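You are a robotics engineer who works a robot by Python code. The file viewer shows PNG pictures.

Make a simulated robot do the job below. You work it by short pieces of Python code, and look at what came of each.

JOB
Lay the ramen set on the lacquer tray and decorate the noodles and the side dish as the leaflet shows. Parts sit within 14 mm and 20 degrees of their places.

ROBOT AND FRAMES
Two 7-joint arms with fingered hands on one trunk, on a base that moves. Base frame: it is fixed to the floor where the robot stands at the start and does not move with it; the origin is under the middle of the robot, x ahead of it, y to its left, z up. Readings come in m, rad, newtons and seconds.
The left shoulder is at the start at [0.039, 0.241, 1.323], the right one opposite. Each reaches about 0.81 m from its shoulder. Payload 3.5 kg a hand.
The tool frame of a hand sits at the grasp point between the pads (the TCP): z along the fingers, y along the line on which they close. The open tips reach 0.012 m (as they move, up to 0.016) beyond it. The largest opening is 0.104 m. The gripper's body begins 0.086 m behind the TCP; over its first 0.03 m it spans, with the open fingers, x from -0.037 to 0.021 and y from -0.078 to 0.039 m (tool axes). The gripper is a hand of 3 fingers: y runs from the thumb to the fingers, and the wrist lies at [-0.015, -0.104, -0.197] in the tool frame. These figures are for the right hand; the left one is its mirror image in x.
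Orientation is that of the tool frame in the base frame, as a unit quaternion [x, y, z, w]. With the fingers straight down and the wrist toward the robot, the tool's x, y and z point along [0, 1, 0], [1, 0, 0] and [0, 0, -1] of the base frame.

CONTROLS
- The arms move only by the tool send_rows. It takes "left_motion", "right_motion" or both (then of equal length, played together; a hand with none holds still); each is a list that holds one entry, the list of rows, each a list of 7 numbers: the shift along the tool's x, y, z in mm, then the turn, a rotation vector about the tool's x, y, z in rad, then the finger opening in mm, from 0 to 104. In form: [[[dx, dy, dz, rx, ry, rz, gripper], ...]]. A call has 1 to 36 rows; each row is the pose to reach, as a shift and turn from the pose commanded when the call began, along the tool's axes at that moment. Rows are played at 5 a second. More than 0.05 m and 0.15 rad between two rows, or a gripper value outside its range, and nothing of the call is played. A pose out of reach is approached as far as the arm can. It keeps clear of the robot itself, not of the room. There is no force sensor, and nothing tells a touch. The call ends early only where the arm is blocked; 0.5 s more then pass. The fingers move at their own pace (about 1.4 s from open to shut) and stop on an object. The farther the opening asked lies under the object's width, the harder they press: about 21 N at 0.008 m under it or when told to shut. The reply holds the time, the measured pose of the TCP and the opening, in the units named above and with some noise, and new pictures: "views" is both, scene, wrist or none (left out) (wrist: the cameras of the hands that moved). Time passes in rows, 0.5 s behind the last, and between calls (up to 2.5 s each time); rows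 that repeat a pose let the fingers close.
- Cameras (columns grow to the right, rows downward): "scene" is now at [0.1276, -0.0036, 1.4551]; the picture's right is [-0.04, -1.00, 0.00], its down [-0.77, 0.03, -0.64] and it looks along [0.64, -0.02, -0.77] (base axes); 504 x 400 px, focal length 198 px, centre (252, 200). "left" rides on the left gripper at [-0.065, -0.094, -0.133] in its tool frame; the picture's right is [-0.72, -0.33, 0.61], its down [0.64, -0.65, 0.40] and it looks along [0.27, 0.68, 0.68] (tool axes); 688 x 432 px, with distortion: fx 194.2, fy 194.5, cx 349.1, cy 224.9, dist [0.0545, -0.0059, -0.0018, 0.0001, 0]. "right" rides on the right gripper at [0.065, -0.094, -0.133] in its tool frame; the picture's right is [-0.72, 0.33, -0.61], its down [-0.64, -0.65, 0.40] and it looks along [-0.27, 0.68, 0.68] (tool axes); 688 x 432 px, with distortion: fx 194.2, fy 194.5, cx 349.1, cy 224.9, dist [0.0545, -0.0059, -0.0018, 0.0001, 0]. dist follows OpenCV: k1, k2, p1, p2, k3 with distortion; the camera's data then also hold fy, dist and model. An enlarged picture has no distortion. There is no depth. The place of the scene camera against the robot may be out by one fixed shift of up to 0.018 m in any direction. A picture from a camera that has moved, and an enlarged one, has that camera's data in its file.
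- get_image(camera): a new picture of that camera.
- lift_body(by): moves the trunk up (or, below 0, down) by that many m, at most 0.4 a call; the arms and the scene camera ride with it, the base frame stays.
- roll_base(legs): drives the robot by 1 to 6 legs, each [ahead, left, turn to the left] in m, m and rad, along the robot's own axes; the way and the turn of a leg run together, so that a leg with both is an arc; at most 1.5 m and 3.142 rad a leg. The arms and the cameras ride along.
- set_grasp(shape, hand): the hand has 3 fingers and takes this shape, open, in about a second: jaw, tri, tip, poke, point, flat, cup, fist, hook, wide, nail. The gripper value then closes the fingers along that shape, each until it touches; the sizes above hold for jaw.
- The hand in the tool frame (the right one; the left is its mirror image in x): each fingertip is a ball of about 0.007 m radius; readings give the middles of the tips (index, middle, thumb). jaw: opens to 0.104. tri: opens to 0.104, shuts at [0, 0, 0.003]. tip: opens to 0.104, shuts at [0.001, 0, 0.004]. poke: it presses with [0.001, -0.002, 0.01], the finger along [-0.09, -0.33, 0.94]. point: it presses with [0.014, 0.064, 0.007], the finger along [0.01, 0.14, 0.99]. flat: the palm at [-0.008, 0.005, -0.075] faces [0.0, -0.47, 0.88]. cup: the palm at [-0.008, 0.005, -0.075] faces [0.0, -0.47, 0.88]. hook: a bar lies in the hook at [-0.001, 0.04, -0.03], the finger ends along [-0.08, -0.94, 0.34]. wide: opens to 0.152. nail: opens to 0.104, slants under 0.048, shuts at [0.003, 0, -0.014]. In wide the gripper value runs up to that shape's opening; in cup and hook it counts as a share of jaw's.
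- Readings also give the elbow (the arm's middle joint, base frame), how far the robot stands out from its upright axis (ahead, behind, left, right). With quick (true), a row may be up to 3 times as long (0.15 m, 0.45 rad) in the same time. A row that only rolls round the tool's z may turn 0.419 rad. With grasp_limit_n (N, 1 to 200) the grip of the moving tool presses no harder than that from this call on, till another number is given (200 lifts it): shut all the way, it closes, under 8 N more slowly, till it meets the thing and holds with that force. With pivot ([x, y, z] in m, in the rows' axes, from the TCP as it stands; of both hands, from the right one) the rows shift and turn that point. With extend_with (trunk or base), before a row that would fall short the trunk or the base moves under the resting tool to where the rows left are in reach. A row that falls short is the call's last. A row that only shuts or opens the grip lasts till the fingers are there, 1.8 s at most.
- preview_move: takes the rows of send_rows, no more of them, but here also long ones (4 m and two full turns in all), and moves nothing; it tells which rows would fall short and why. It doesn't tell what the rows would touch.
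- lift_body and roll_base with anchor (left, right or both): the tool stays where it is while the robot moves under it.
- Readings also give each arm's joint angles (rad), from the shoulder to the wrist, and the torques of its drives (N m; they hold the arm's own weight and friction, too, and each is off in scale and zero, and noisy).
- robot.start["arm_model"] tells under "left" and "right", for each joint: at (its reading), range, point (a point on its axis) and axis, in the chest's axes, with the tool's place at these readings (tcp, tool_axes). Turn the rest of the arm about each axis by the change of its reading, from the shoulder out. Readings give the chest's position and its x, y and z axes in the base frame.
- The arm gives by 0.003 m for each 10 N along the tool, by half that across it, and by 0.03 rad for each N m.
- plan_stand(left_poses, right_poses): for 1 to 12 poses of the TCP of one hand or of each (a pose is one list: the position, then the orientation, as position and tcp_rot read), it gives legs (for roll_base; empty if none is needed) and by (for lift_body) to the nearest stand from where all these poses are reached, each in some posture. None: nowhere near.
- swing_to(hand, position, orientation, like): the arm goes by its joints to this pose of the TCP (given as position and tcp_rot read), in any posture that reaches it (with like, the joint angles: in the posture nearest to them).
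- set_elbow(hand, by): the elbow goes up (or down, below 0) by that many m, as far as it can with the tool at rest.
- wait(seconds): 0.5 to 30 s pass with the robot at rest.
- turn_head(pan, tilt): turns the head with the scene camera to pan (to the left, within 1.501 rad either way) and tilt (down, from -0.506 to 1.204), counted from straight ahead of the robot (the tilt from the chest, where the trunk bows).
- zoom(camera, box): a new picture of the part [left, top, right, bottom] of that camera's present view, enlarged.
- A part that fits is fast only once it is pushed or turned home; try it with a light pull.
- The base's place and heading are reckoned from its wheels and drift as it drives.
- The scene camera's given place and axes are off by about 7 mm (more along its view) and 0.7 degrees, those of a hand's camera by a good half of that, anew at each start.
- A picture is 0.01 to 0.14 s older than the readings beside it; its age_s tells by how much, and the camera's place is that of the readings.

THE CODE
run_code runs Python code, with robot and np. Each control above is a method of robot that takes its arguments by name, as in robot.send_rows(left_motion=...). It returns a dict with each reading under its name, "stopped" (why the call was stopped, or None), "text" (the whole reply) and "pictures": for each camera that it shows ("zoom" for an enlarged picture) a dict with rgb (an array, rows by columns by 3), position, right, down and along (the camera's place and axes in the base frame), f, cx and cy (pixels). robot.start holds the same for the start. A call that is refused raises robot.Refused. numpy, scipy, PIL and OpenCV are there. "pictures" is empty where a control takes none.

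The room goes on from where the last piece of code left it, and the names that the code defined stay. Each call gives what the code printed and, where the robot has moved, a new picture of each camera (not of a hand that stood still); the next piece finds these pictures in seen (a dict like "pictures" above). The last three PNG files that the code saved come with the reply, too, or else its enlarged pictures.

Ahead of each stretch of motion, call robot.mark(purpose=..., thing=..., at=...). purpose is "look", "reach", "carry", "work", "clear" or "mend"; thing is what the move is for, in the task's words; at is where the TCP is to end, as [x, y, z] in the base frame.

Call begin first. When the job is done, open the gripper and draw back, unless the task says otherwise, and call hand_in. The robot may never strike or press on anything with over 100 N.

Request:
begin()

```text
The code runs in /workdir/runs/start0.
time_s: 0.0
left_position: [0.4829, 0.0698, 1.2554]
left_tcp_rot: [0.707, 0.707, 0.0, 0.001]
left_width: 0.1038
left_shape: jaw
left_fingertips: [[-0.006, 0.057, 0.0031], [0.0109, 0.0587, 0.0044], [-0.0005, -0.0586, 0.0012]]
left_joint angles: [1.456, 0.309, -0.92, 1.855, 0.85, -2.011, 1.114]
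left_joint torques: [13.18, 0.44, 5.39, 0.45, -0.42, 0.28, -0.01]
left_elbow: [0.3337, 0.3126, 1.2906]
right_position: [0.3666, -0.2945, 1.0816]
right_tcp_rot: [0.707, 0.707, 0.0, 0.0]
right_width: 0.1035
right_shape: jaw
right_fingertips: [[0.0056, 0.0579, 0.0035], [-0.0104, 0.059, 0.0048], [0.0005, -0.0592, 0.0012]]
right_joint angles: [0.157, 0.634, 0.072, 2.503, 0.6, -1.845, 0.475]
right_joint torques: [5.08, 5.73, 2.91, 2.46, -0.2, 0.63, 0.05]
right_elbow: [0.0962, -0.4225, 1.0881]
trunk travel left (down, up): [-0.418, 0.336]
robot x, y, heading: [0.0003, -0.0023, -0.003]
stands out: [0.559, 0.24, 0.378, 0.494]
chest position: [0.0187, 0.0004, 1.3236]
chest axes: [[0.9986, 0.0, -0.0524], [0.0, 1.0, 0.0], [0.0524, 0.0, 0.9986]]
head pan, tilt: [-0.038, 0.88]
at 0 s; pictures: scene, right, left
```

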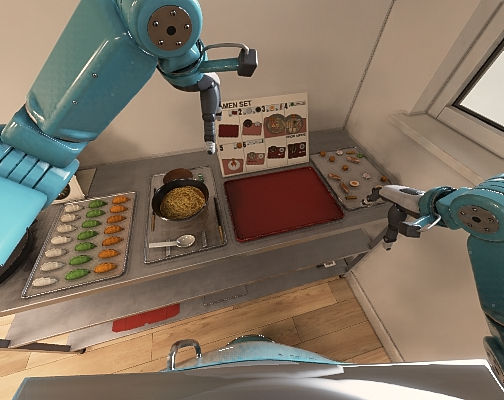

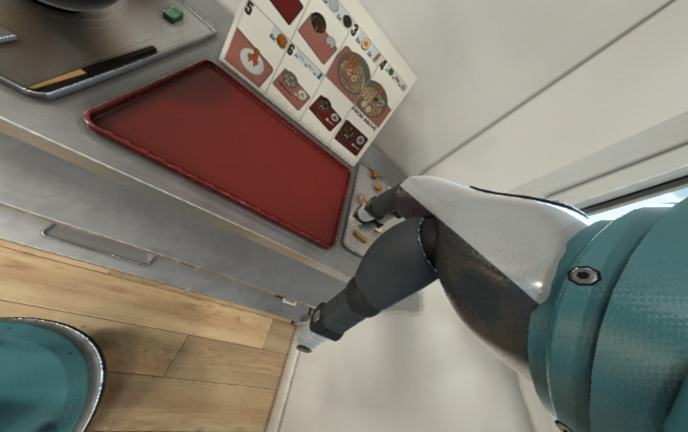

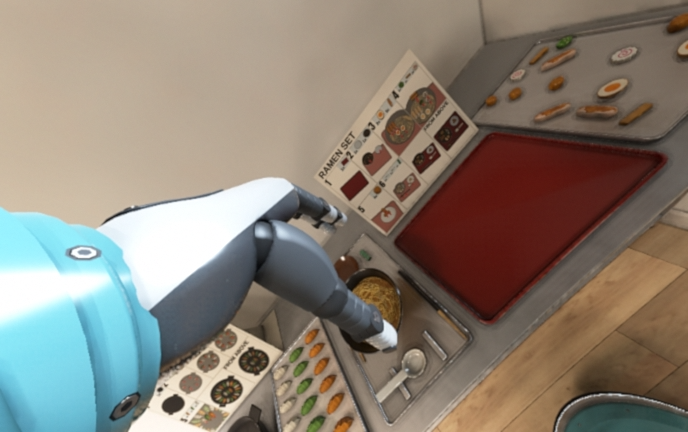

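```python
from PIL import Image
import cv2
def save(p,name,scale=1):
    im=Image.fromarray(np.asarray(p['rgb']).astype(np.uint8))
    if scale!=1: im=im.resize((int(im.width*scale),int(im.height*scale)),Image.LANCZOS)
    im.save(name)
z1=robot.zoom(camera='scene',box=[212,88,316,180])
print(z1['text']); 
p=z1['pictures']['zoom']; print({k:(v if k!='rgb' else v.shape) for k,v in p.items()})
z2=robot.zoom(camera='scene',box=[135,155,240,270])
z3=robot.zoom(camera='scene',box=[300,135,400,220])
print(robot.start.keys())
print(robot.start['arm_model'])
```

```text
4.35 times; it has an f, cx and cy of its own
{'position': array([ 0.1276, -0.0036,  1.4551]), 'right': array([-0.0379, -0.9993,  0.    ]), 'down': array([-0.7703,  0.0292, -0.637 ]), 'along': array([ 0.6366, -0.0242, -0.7709]), 'f': 858.8, 'cx': 199.8, 'cy': 487.0, 'age_s': 0.096, 'rgb': (400, 504, 3)}
dict_keys(['stopped', 'text', 'time_s', 'left_position', 'left_tcp_rot', 'left_width', 'left_shape', 'left_fingertips', 'left_joint angles', 'left_joint torques', 'left_elbow', 'right_position', 'right_tcp_rot', 'right_width', 'right_shape', 'right_fingertips', 'right_joint angles', 'right_joint torques', 'right_elbow', 'trunk travel left (down, up)', 'robot x, y, heading', 'stands out', 'chest position', 'chest axes', 'head pan, tilt', 'pictures', 'arm_model'])
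{'left': {'at': [1.45473, 0.30945, -0.91944, 1.85476, 0.84998, -2.0101, 1.11422], 'range': [[-1.15192, 2.96706], [-0.40143, 2.56563], [-2.56563, 2.56563], [0.03491, 2.51327], [-2.86234, 2.86234], [-2.00713, 2.00713], [-3.00197, 3.00197]], 'point': [[0.02, 0.1735, 0.0], [0.02, 0.2405, 0.0], [0.1056, 0.2681, -0.01], [0.3143, 0.3106, -0.0168], [0.3458, 0.2405, 0.0367], [0.3521, 0.0867, 0.1469], [0.3874, 0.0867, 0.1047]], 'axis': [[0.0, -1.0, 0.0], [0.1157, 0.0, 0.9933], [-0.9461, -0.3045, 0.1102], [0.0913, -0.5775, -0.8113], [-0.0332, 0.8125, -0.582], [-0.6874, -0.4413, -0.5768], [-0.6425, -0.0007, 0.7663]], 'slides': [False, False, False, False, False, False, False], 'tcp': [0.4667, 0.0717, -0.0447], 'tool_axes': [[-0.0008, 1.0, 0.0003], [0.9986, 0.0008, 0.052], [0.052, 0.0004, -0.9986]]}, 'right': {'at': [0.15778, 0.63355, 0.07226, 2.50367, 0.59952, -1.84569, 0.4756], 'range': [[-1.15192, 2.96706], [-0.40143, 2.56563], [-2.56563, 2.56563], [0.03491, 2.51327], [-2.86234, 2.86234], [-2.00713, 2.00713], [-3.00197, 3.00197]], 'point': [[0.02, -0.1735, 0.0], [0.02, -0.2405, 0.0], [0.0315, -0.2941, -0.072], [0.0863, -0.4208, -0.2343], [0.1539, -0.3929, -0.1758], [0.2449, -0.3095, -0.0324], [0.2803, -0.3095, -0.0745]], 'axis': [[0.0, -1.0, 0.0], [-0.9876, 0.0, -0.1572], [0.1267, -0.592, -0.7959], [-0.1641, -0.8038, 0.5718], [0.4809, 0.441, 0.7578], [0.3506, -0.8889, 0.2948], [0.643, -0.0004, -0.7659]], 'slides': [False, False, False, False, False, False, False], 'tcp': [0.3596, -0.2945, -0.2239], 'tool_axes': [[0.0001, 1.0, -0.0004], [0.9986, 0.0, 0.0526], [0.0526, -0.0004, -0.9986]]}}
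at 0 s; pictures: 002_zoom.png, 003_zoom.png, 004_zoom.png
```

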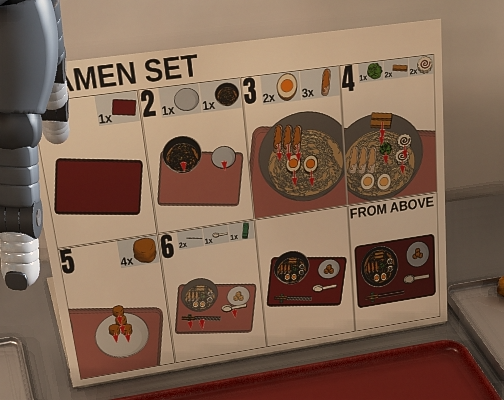

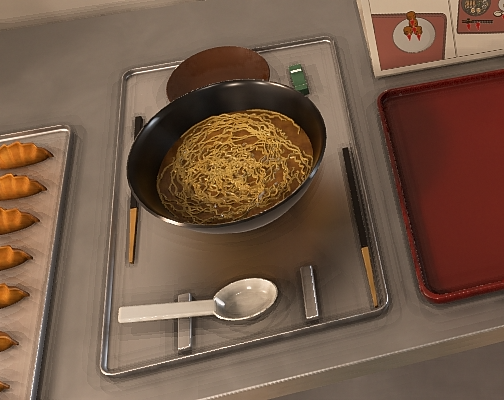

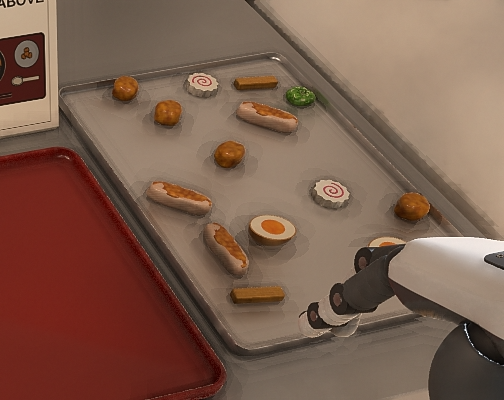

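```python
Z={}
Z['a']=robot.zoom(camera='scene',box=[240,88,316,148])['pictures']['zoom']
Z['b']=robot.zoom(camera='scene',box=[240,118,316,178])['pictures']['zoom']
Z['c']=robot.zoom(camera='scene',box=[215,118,291,178])['pictures']['zoom']
save(Z['a'],'a.png',2.5);save(Z['b'],'b.png',2.5);save(Z['c'],'c.png',2.5)
```

```text
at 0 s; pictures: a.png, b.png, c.png
```

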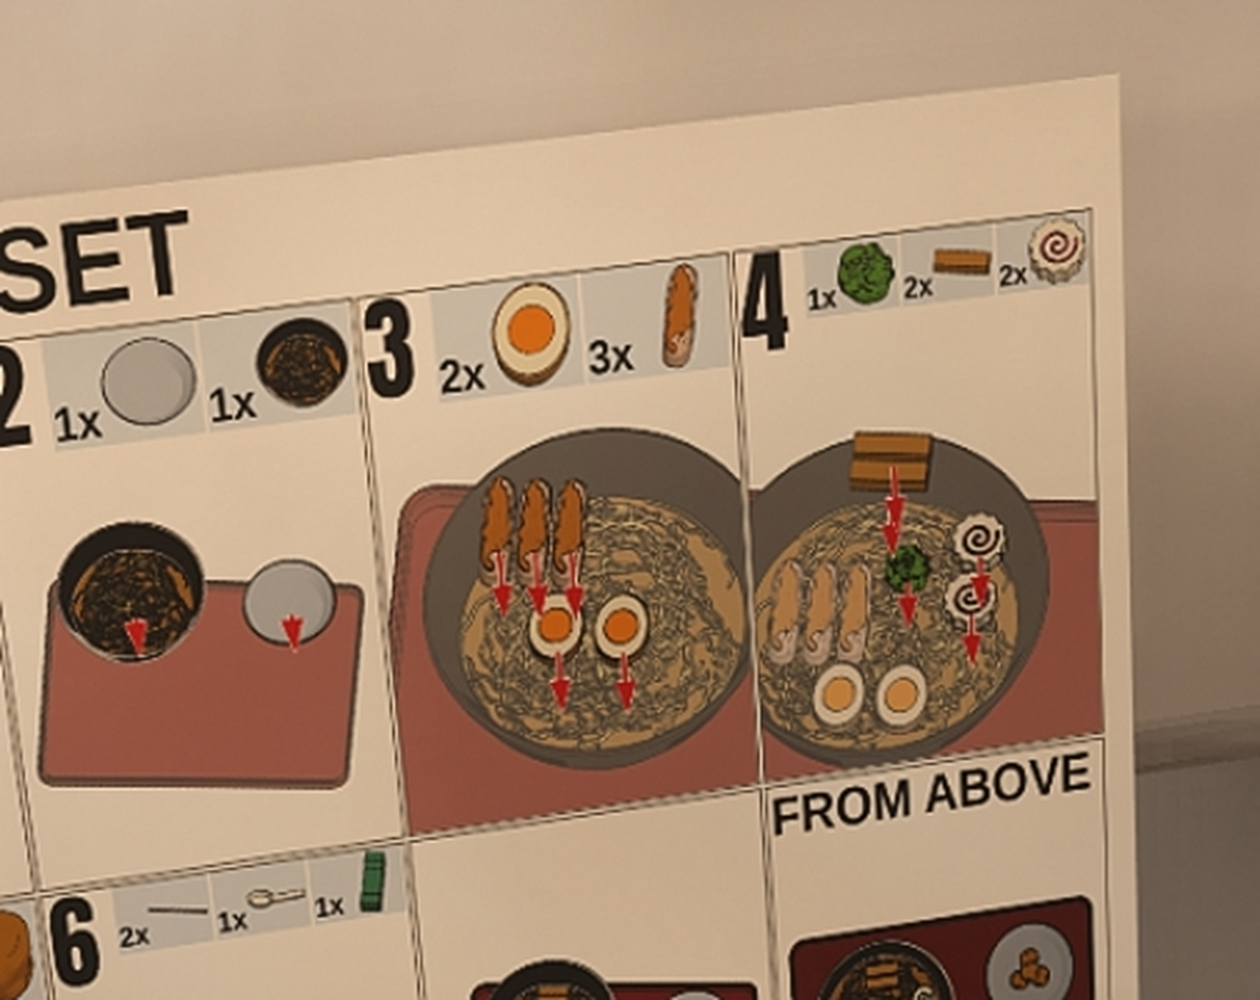

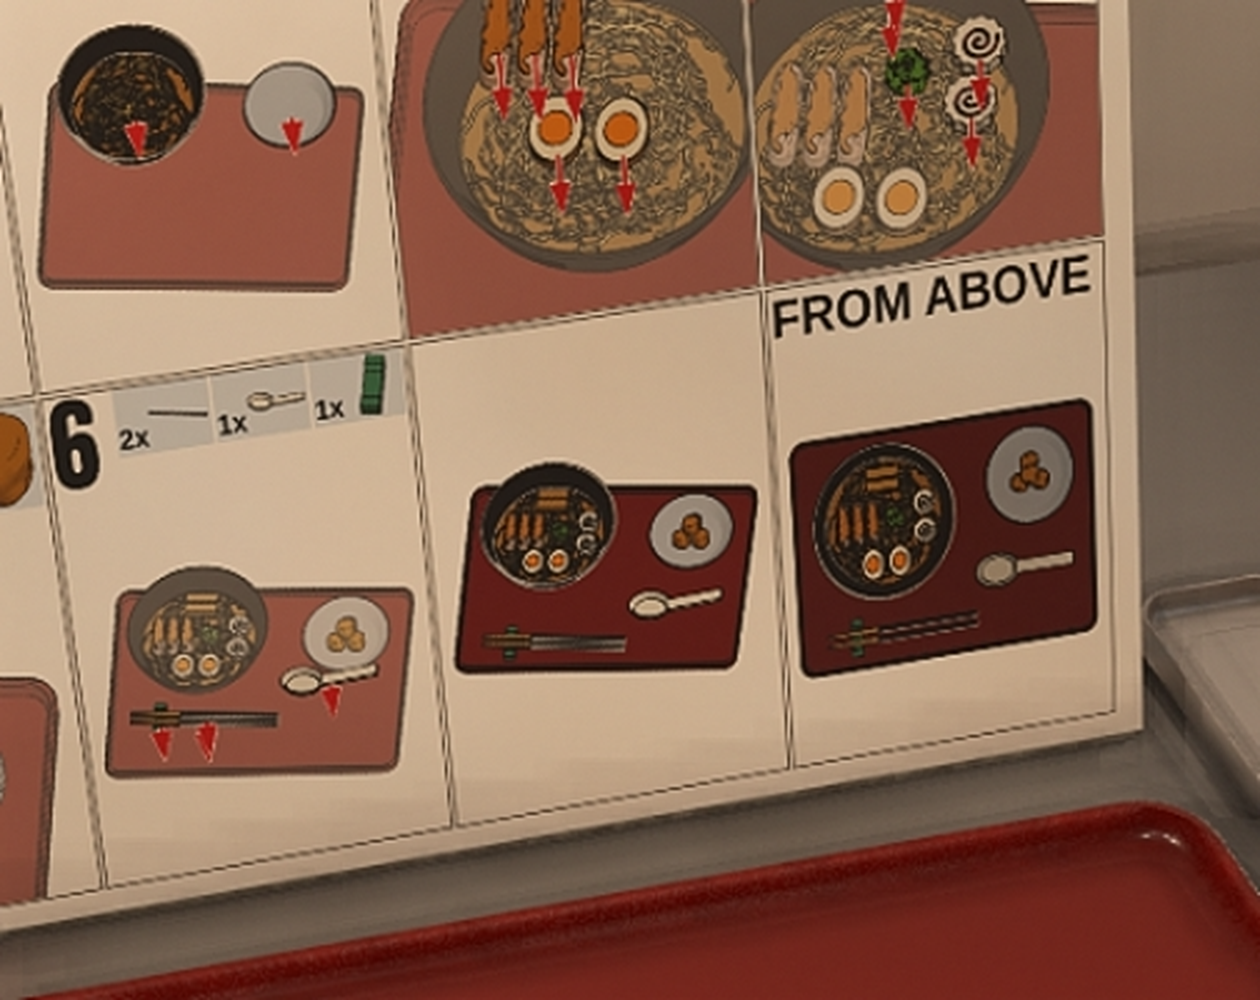

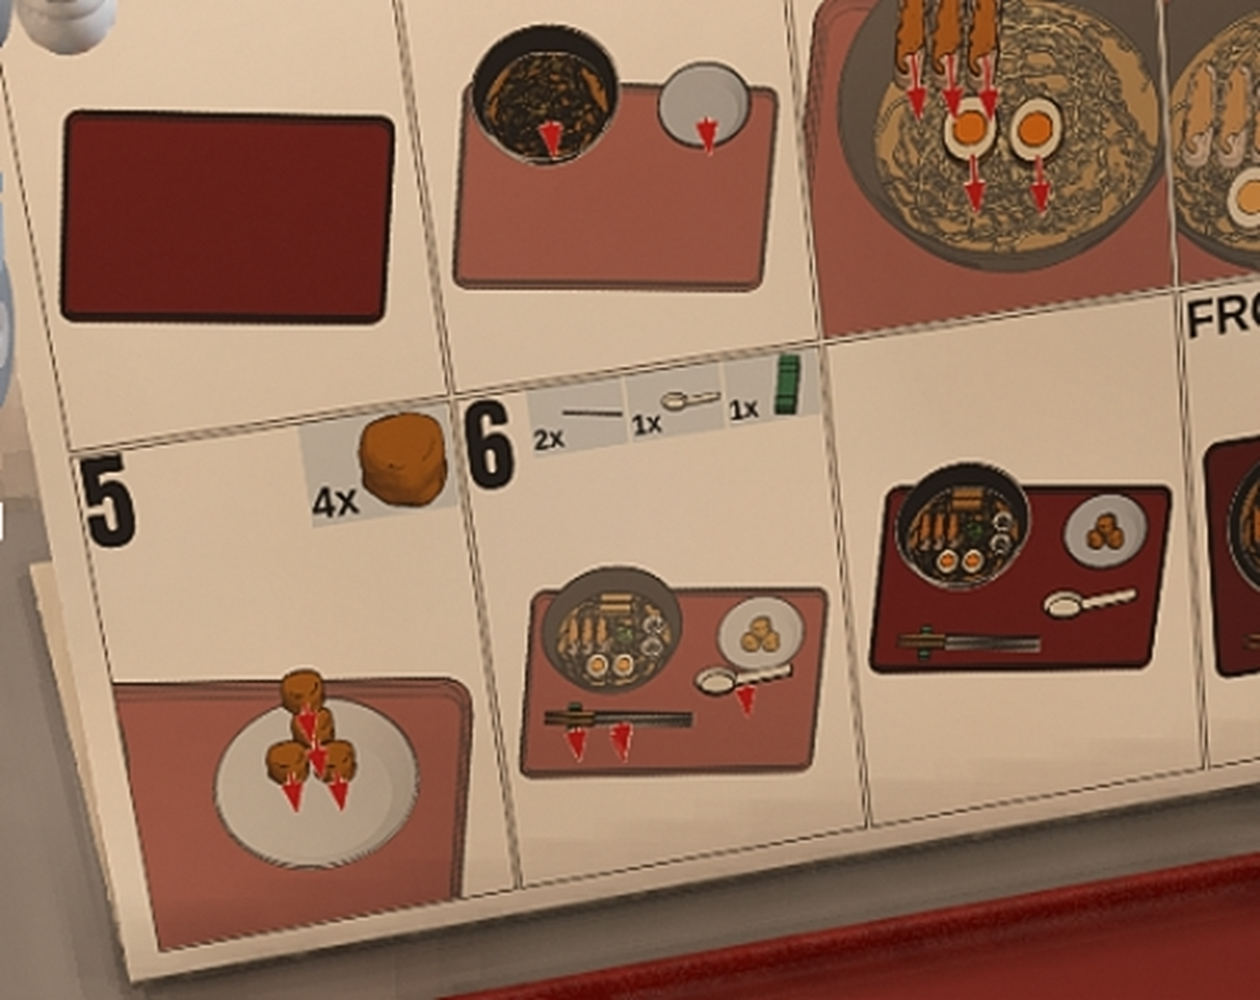

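```python
for c in ['left','right','scene']:
    p=robot.start['pictures'][c]; print(c,{k:(v if k!='rgb' else v.shape) for k,v in p.items()})
Z['l_leaf']=robot.zoom(camera='left',box=[310,45,490,235])['pictures']['zoom']
Z['l_tray']=robot.zoom(camera='left',box=[310,230,490,430])['pictures']['zoom']
Z['r_leaf']=robot.zoom(camera='right',box=[215,0,425,175])['pictures']['zoom']
for k in ['l_leaf','l_tray','r_leaf']:
    print(k,{kk:(v if kk!='rgb' else v.shape) for kk,v in Z[k].items()})
    save(Z[k],k+'.png',2)
```

```text
left {'position': array([0.3887, 0.0078, 1.3873]), 'right': array([-0.3262, -0.7184, -0.6144]), 'down': array([-0.6522,  0.6415, -0.4038]), 'along': array([ 0.6843,  0.2691, -0.6778]), 'f': 194.2, 'cx': 349.1, 'cy': 224.9, 'fy': 194.5, 'dist': array([ 0.0545, -0.0059, -0.0018,  0.0001,  0.    ]), 'model': 'radial', 'age_s': 0.094, 'rgb': (432, 688, 3)}
right {'position': array([ 0.2701, -0.2288,  1.2137]), 'right': array([ 0.3253, -0.7197,  0.6134]), 'down': array([-0.6538, -0.6398, -0.4039]), 'along': array([ 0.6832, -0.2696, -0.6787]), 'f': 194.2, 'cx': 349.1, 'cy': 224.9, 'fy': 194.5, 'dist': array([ 0.0545, -0.0059, -0.0018,  0.0001,  0.    ]), 'model': 'radial', 'age_s': 0.1, 'rgb': (432, 688, 3)}
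scene {'position': array([ 0.1276, -0.0036,  1.4551]), 'right': array([-0.0379, -0.9993,  0.    ]), 'down': array([-0.7703,  0.0292, -0.637 ]), 'along': array([ 0.6366, -0.0242, -0.7709]), 'f': 197.5, 'cx': 252.0, 'cy': 200.0, 'age_s': 0.096, 'rgb': (400, 504, 3)}
l_leaf {'position': array([0.3887, 0.0078, 1.3873]), 'right': array([-0.3262, -0.7184, -0.6144]), 'down': array([-0.6522,  0.6415, -0.4038]), 'along': array([ 0.6843,  0.2691, -0.6778]), 'f': 462.6, 'cx': 226.8, 'cy': 409.0, 'age_s': 0.094, 'rgb': (433, 688, 3)}
l_tray {'position': array([0.3887, 0.0078, 1.3873]), 'right': array([-0.3262, -0.7184, -0.6144]), 'down': array([-0.6522,  0.6415, -0.4038]), 'along': array([ 0.6843,  0.2691, -0.6778]), 'f': 440.9, 'cx': 232.3, 'cy': -11.6, 'age_s': 0.094, 'rgb': (433, 688, 3)}
r_leaf {'position': array([ 0.2701, -0.2288,  1.2137]), 'right': array([ 0.3253, -0.7197,  0.6134]), 'down': array([-0.6538, -0.6398, -0.4039]), 'along': array([ 0.6832, -0.2696, -0.6787]), 'f': 516.4, 'cx': 417.8, 'cy': 561.5, 'age_s': 0.1, 'rgb': (433, 688, 3)}
at 0 s; pictures: l_leaf.png, l_tray.png, r_leaf.png
```

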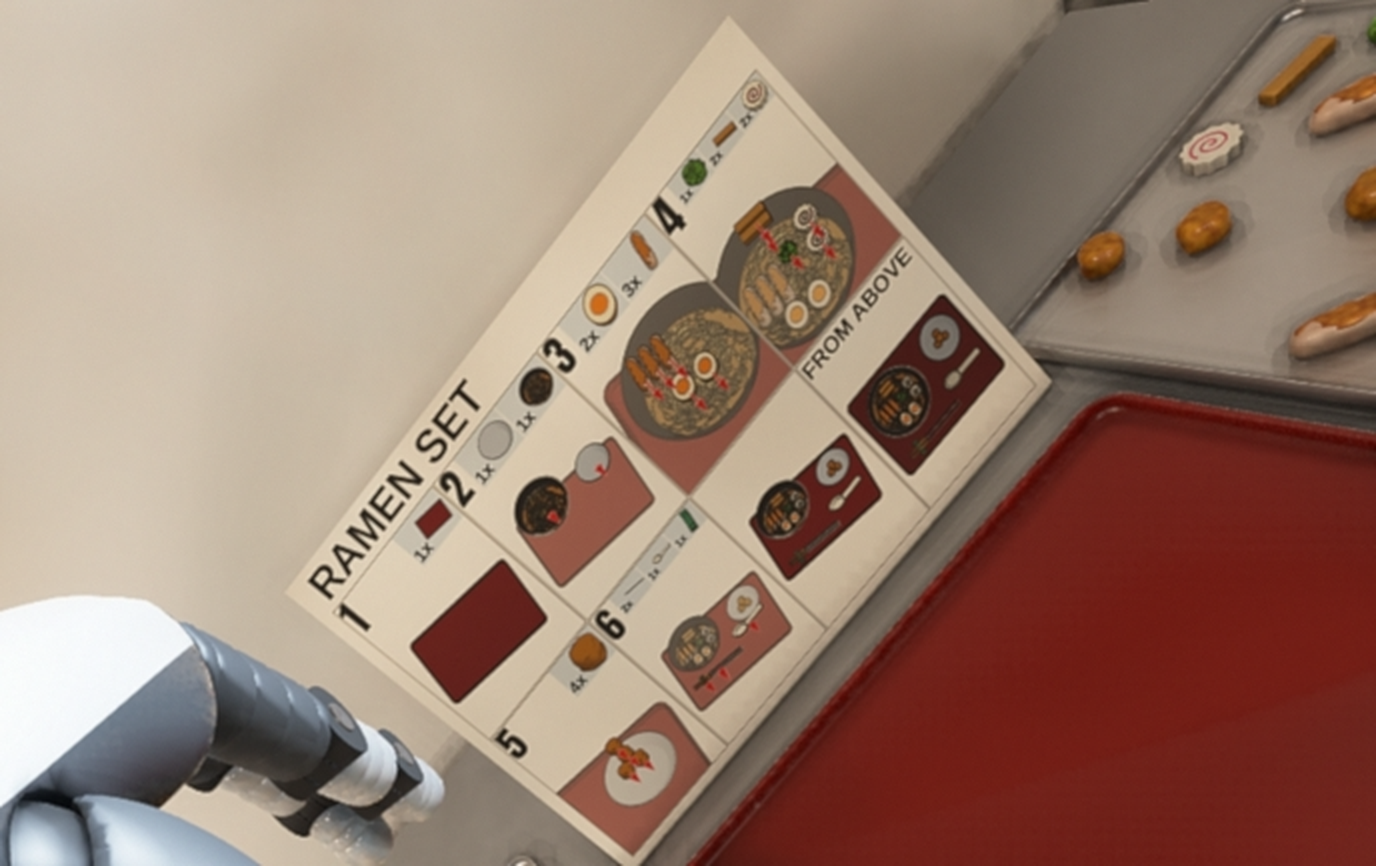

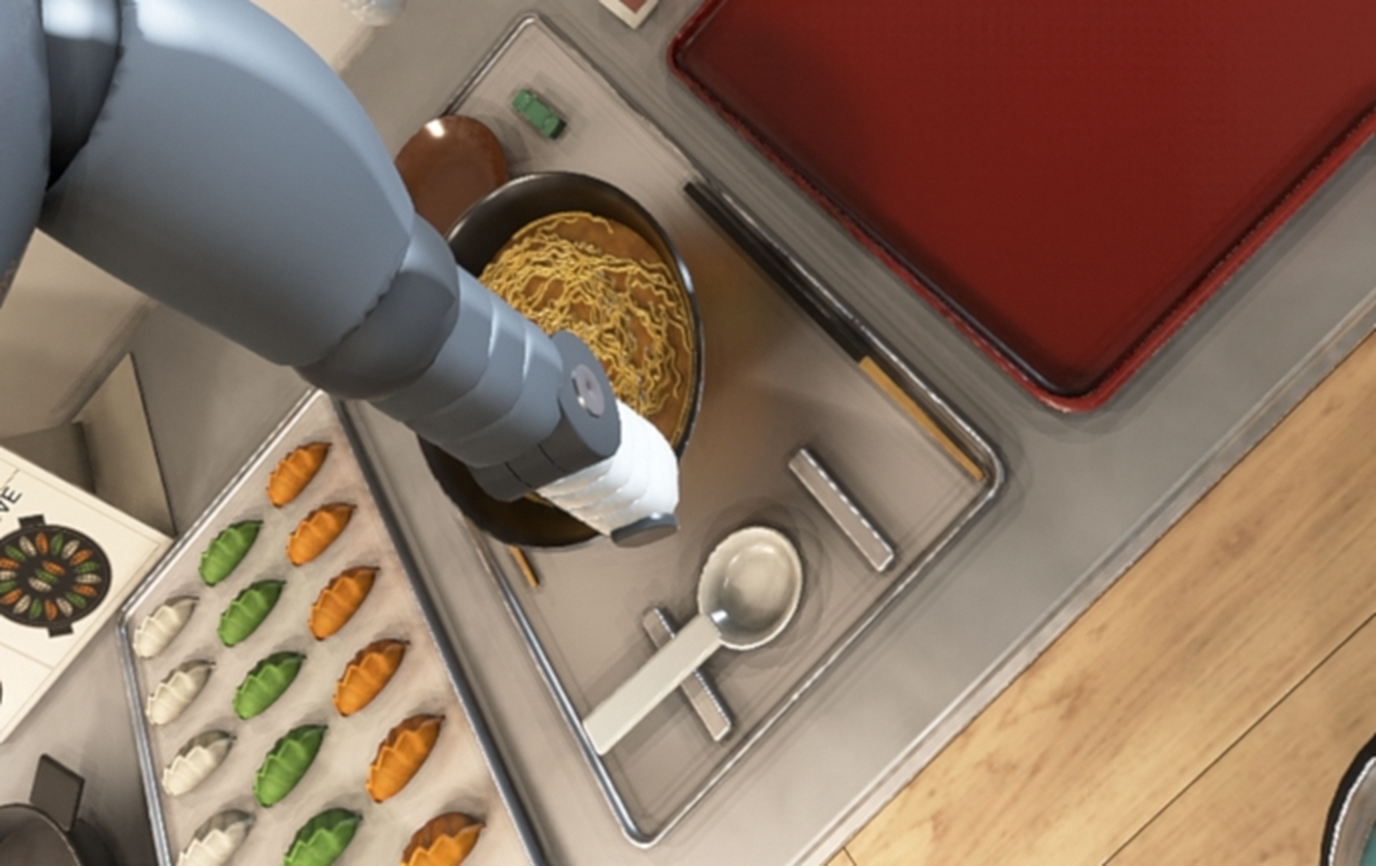

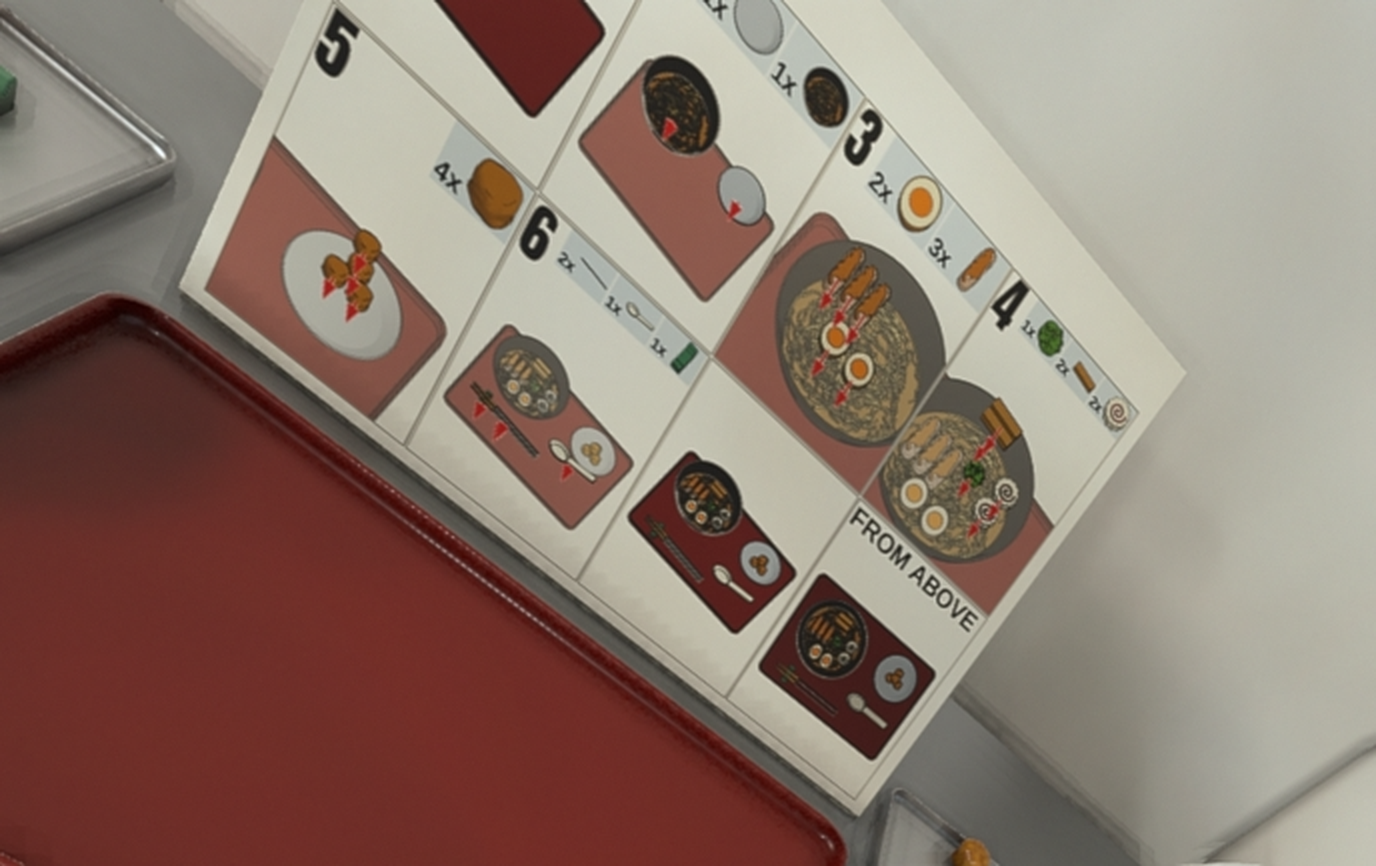

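```python
from scipy.spatial.transform import Rotation as Rot
from scipy.optimize import least_squares
np.set_printoptions(precision=4,suppress=True,linewidth=150)
def camR(p): return np.array([p['right'],p['down'],p['along']],float)
def proj(p,X):
    X=np.asarray(X,float); c=(X-np.asarray(p['position']))@camR(p).T
    x=c[...,0]/c[...,2]; y=c[...,1]/c[...,2]
    if p.get('dist') is not None:
        k1,k2,p1,p2,k3=p['dist']; r2=x*x+y*y; k=1+k1*r2+k2*r2**2+k3*r2**3
        x,y=x*k+2*p1*x*y+p2*(r2+2*x*x), y*k+p1*(r2+2*y*y)+2*p2*x*y
    return np.stack([p['f']*x+p['cx'],p.get('fy',p['f'])*y+p['cy']],-1)
def ray(p,u,v):
    if p.get('dist') is not None:
        K=np.array([[p['f'],0,p['cx']],[0,p['fy'],p['cy']],[0,0,1]])
        x,y=cv2.undistortPointsIter(np.array([[[u,v]]],float),K,np.array(p['dist'],float),None,None,(3,50,1e-9))[0,0]
    else: x,y=(u-p['cx'])/p['f'],(v-p['cy'])/p['f']
    d=np.array([x,y,1.])@camR(p); return np.asarray(p['position'],float),d/np.linalg.norm(d)
def onz(p,u,v,z):
    o,d=ray(p,u,v); return o+d*(z-o[2])/d[2]
def tri(obs):
    A=np.zeros((3,3));b=np.zeros(3);R=[]
    for p,u,v in obs:
        o,d=ray(p,u,v);M=np.eye(3)-np.outer(d,d);A+=M;b+=M@o;R.append((o,M))
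    X=np.linalg.solve(A,b); return X,[round(float(np.linalg.norm(M@(X-o))),4) for o,M in R]
S0=robot.start['pictures']
for nm,obs in {'near left':[('scene',237.5,242),('left',487,322),('right',84,117)],
 'near right':[('scene',343,217),('left',666,159),('right',333,247)],
 'far left':[('scene',223,180),('left',395,241),('right',207,60)],
 'far right':[('scene',312,166),('left',491,132),('right',351,168)]}.items():
    print(nm,tri([(S0[c],u,v) for c,u,v in obs]))
def tiles(cam,box=None,mag=6):
    W,H=(504,400) if cam=='scene' else (688,432)
    if box is None: box=[0,0,W,H]
    w,h=W/mag,H/mag; out=[]
    nx=max(1,int(np.ceil((box[2]-box[0]-w*.15)/(w*.85)))); ny=max(1,int(np.ceil((box[3]-box[1]-h*.15)/(h*.85))))
    xs=np.linspace(box[0],box[2]-w,nx) if nx>1 else [(box[0]+box[2]-w)/2]
    ys=np.linspace(box[1],box[3]-h,ny) if ny>1 else [(box[1]+box[3]-h)/2]
    for y in ys:
        for x in xs:
            x=min(max(x,0),W-w); y=min(max(y,0),H-h)
            out.append(robot.zoom(camera=cam,box=[float(x),float(y),float(x+w),float(y+h)])['pictures']['zoom'])
    return out
def warp(ps,P):
    # P: HxWx3 world points -> image
    if isinstance(ps,dict): ps=[ps]
    acc=np.zeros(P.shape[:2]+(3,),np.float32); ws=np.zeros(P.shape[:2],np.float32)
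    for p in ps:
        uv=proj(p,P).astype(np.float32); H,W=p['rgb'].shape[:2]
        dep=(P-np.asarray(p['position']))@np.asarray(p['along'])
        w=np.clip(np.minimum(np.minimum(uv[...,0],W-1-uv[...,0]),np.minimum(uv[...,1],H-1-uv[...,1])),0,30)*(dep>0)
        if w.max()<=0: continue
        im=cv2.remap(np.asarray(p['rgb']).astype(np.uint8),uv[...,0]-.5,uv[...,1]-.5,cv2.INTER_CUBIC,borderMode=cv2.BORDER_REPLICATE).astype(np.float32)
        acc+=im*w[...,None].astype(np.float32); ws+=w.astype(np.float32)
    return (acc/np.maximum(ws,1e-6)[...,None]).clip(0,255).astype(np.uint8)
import time
t=time.time()
T0={'scene':tiles('scene',[130,85,405,275])}
print(len(T0['scene']),time.time()-t)
T0['left']=tiles('left',[300,0,688,432]); T0['right']=tiles('right',[0,0,430,270])
print(len(T0['left']),len(T0['right']),time.time()-t)
Image.new('RGB',(8,8)).save('x.png')
```

```text
near left (array([0.4422, 0.0391, 0.8628]), [0.0072, 0.0062, 0.0036])
near right (array([ 0.5344, -0.3567,  0.8535]), [0.0034, 0.0022, 0.0053])
far left (array([0.7181, 0.0996, 0.8692]), [0.0066, 0.0048, 0.0104])
far right (array([ 0.7978, -0.2876,  0.8779]), [0.0101, 0.0063, 0.0044])
16 6.863833427429199
28 25 41.71719264984131
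at 0 s; pictures: x.png
```

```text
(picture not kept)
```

```python
from PIL import ImageDraw
def ortho(ps,z,x0,x1,y0,y1,res=0.001,grid=0.05,name=None,pts=None,gain=1.0):
    # picture: up = +x, right = -y
    xs=np.arange(x1,x0,-res); ys=np.arange(y1,y0,-res)
    P=np.stack(list(np.meshgrid(xs,ys,indexing='ij'))+[np.full((len(xs),len(ys)),z)],-1)
    a=warp(ps,P)
    if gain!=1: a=(255*(a/255.)**(1/gain)).astype(np.uint8)
    im=Image.fromarray(a); d=ImageDraw.Draw(im)
    if grid:
        for x in np.arange(np.ceil(x0/grid)*grid,x1,grid):
            r=(x1-x)/res; d.text((2,r-10),'%.2f'%x,fill=(0,255,255))
            for y in np.arange(np.ceil(y0/grid)*grid,y1,grid):
                c=(y1-y)/res; d.line([c-3,r,c+3,r],fill=(0,255,255)); d.line([c,r-3,c,r+3],fill=(0,255,255))
        for y in np.arange(np.ceil(y0/grid)*grid,y1,grid):
            d.text(((y1-y)/res-12,2),'%.2f'%y,fill=(0,255,255))
    if pts is not None:
        for q in pts:
            c=(y1-q[1])/res; r=(x1-q[0])/res; d.ellipse([c-2,r-2,c+2,r+2],outline=(255,0,255))
    if name: im.save(name)
    return im
for c in ['scene','left','right']:
    ortho(T0[c],0.85,0.30,0.98,-0.72,0.52,res=0.0008,name='o_'+c+'.png',gain=1.2)
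```

```text
at 0 s; pictures: o_scene.png, o_left.png, o_right.png
```

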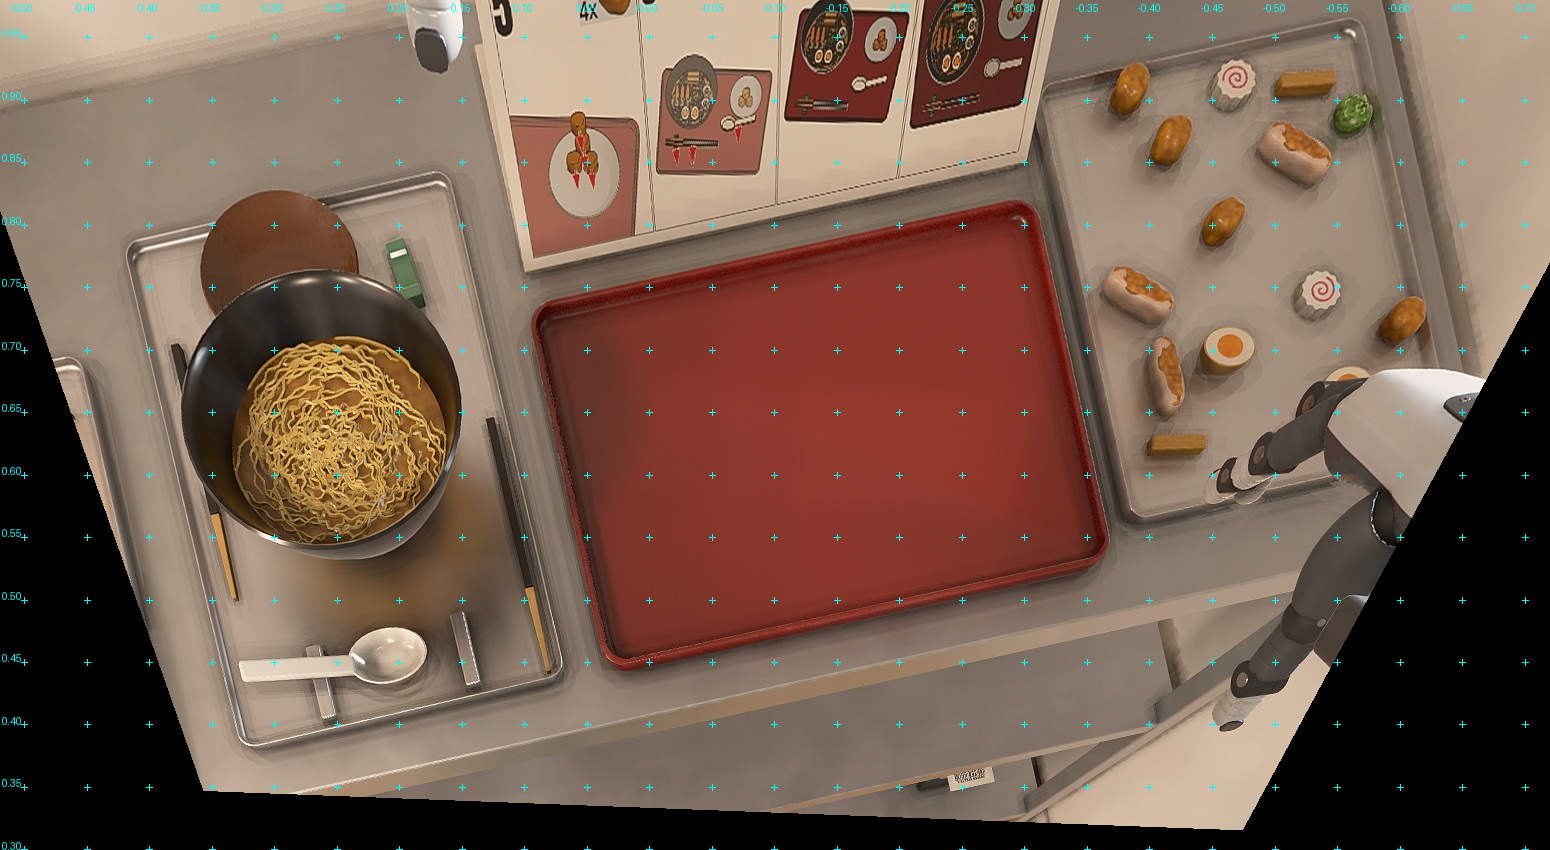

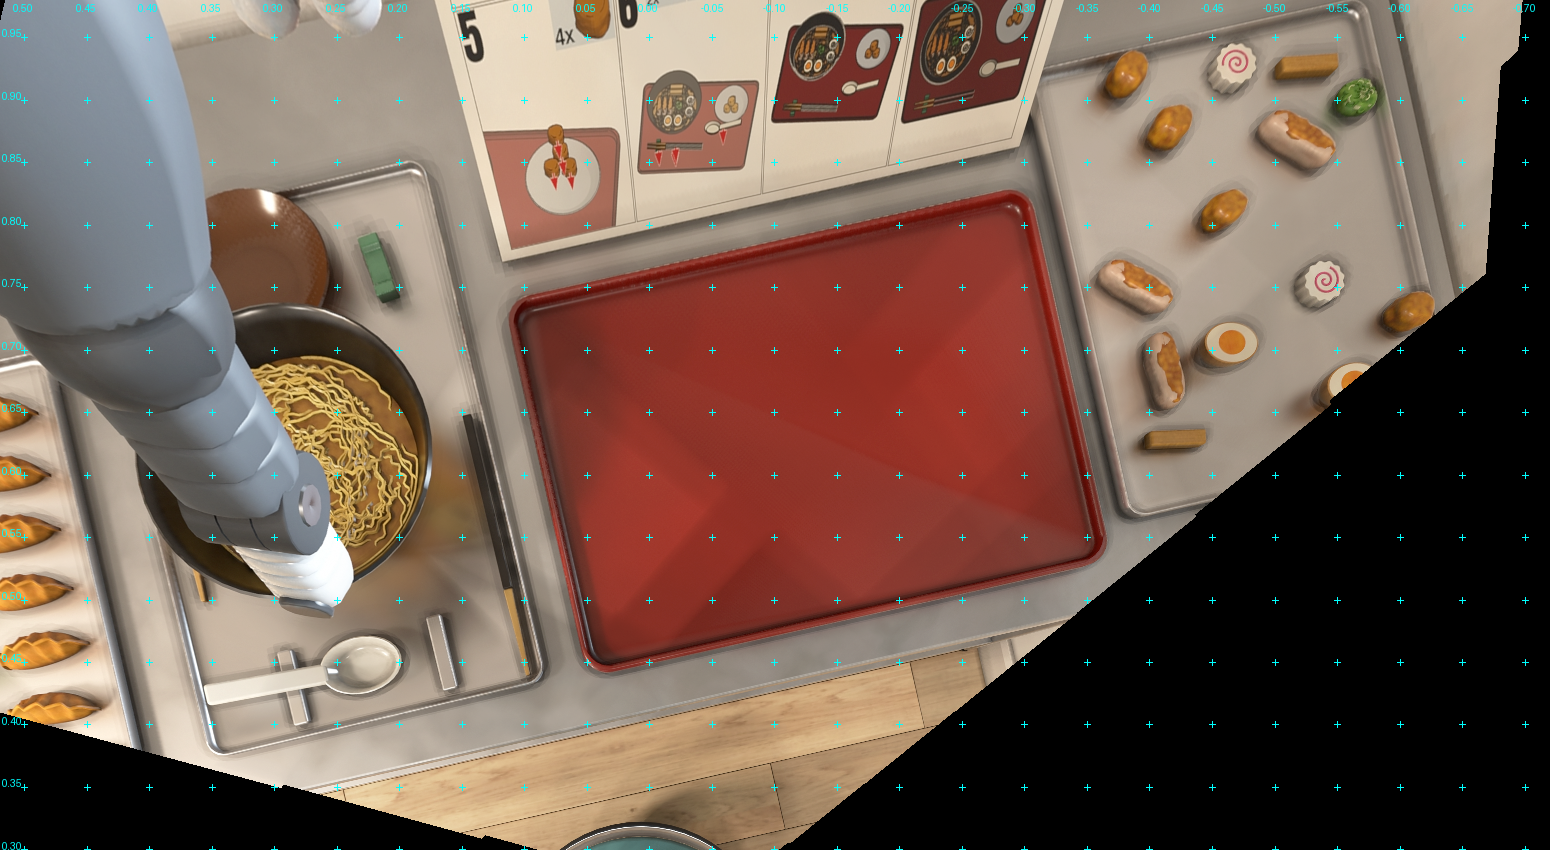

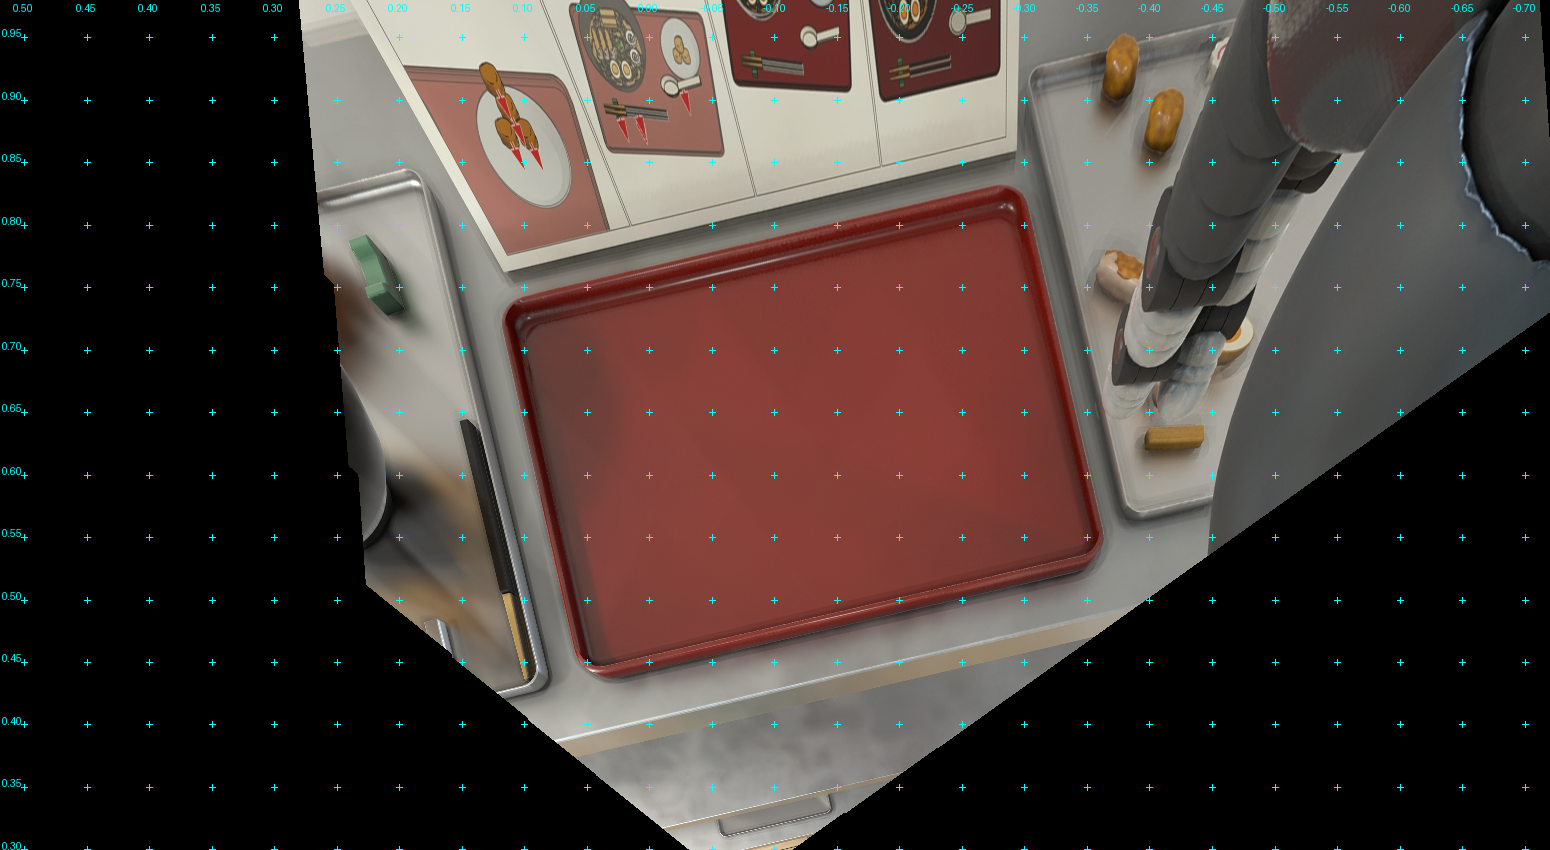

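```python
def zp(k,u,v,s=2): return (Z[k],u/s,v/s)
# leaflet corners
TR=tri([zp('l_leaf',728,16),zp('r_leaf',1187,372),zp('a',1119,74,2.5)])
BR=tri([zp('l_leaf',1053,383),zp('r_leaf',857,816),zp('b',1143,730,2.5)])
BL=tri([zp('l_tray',636,28),zp('r_leaf',180,288),zp('c',131,981,2.5)])
print(TR,BR,BL)
LO=BL[0]; Lu=BR[0]-BL[0]; Lw=np.linalg.norm(Lu); Lu/=Lw; Lv=TR[0]-BR[0]; Lh=np.linalg.norm(Lv); Lv/=Lh
print(Lw,Lh,Lu,Lv,Lu@Lv)
def leaf(ps,a0,a1,b0,b1,res,name=None,gain=1.0):
    A,B=np.meshgrid(np.arange(a0,a1,res),np.arange(b1,b0,-res))
    P=LO+A[...,None]*Lu+B[...,None]*Lv
    a=warp(ps,P); a=(255*(a/255.)**(1/gain)).astype(np.uint8)
    im=Image.fromarray(a)
    if name: im.save(name)
    return im
leaf(T0['right'],-0.01,Lw+.01,-0.01,Lh+.01,0.0003,'lf_r.png',1.3)
leaf(T0['right'],Lw*.72,Lw+.01,0.02,0.14,0.0001,'lf_r2.png',1.5)
leaf(T0['left'],Lw*.72,Lw+.01,0.02,0.14,0.0001,'lf_l2.png',1.5)
```

```text
(array([ 0.9902, -0.2595,  1.1135]), [0.0086, 0.0028, 0.0104]) (array([ 0.8546, -0.2945,  0.8522]), [0.0047, 0.0034, 0.0074]) (array([0.7581, 0.1083, 0.8578]), [0.0084, 0.0045, 0.0093])
0.41424147434964737 0.2964909226657102 [ 0.2328 -0.9724 -0.0135] [0.4575 0.1181 0.8814] -0.02017263818947052
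at 0 s; pictures: lf_r.png, lf_r2.png, lf_l2.png
```

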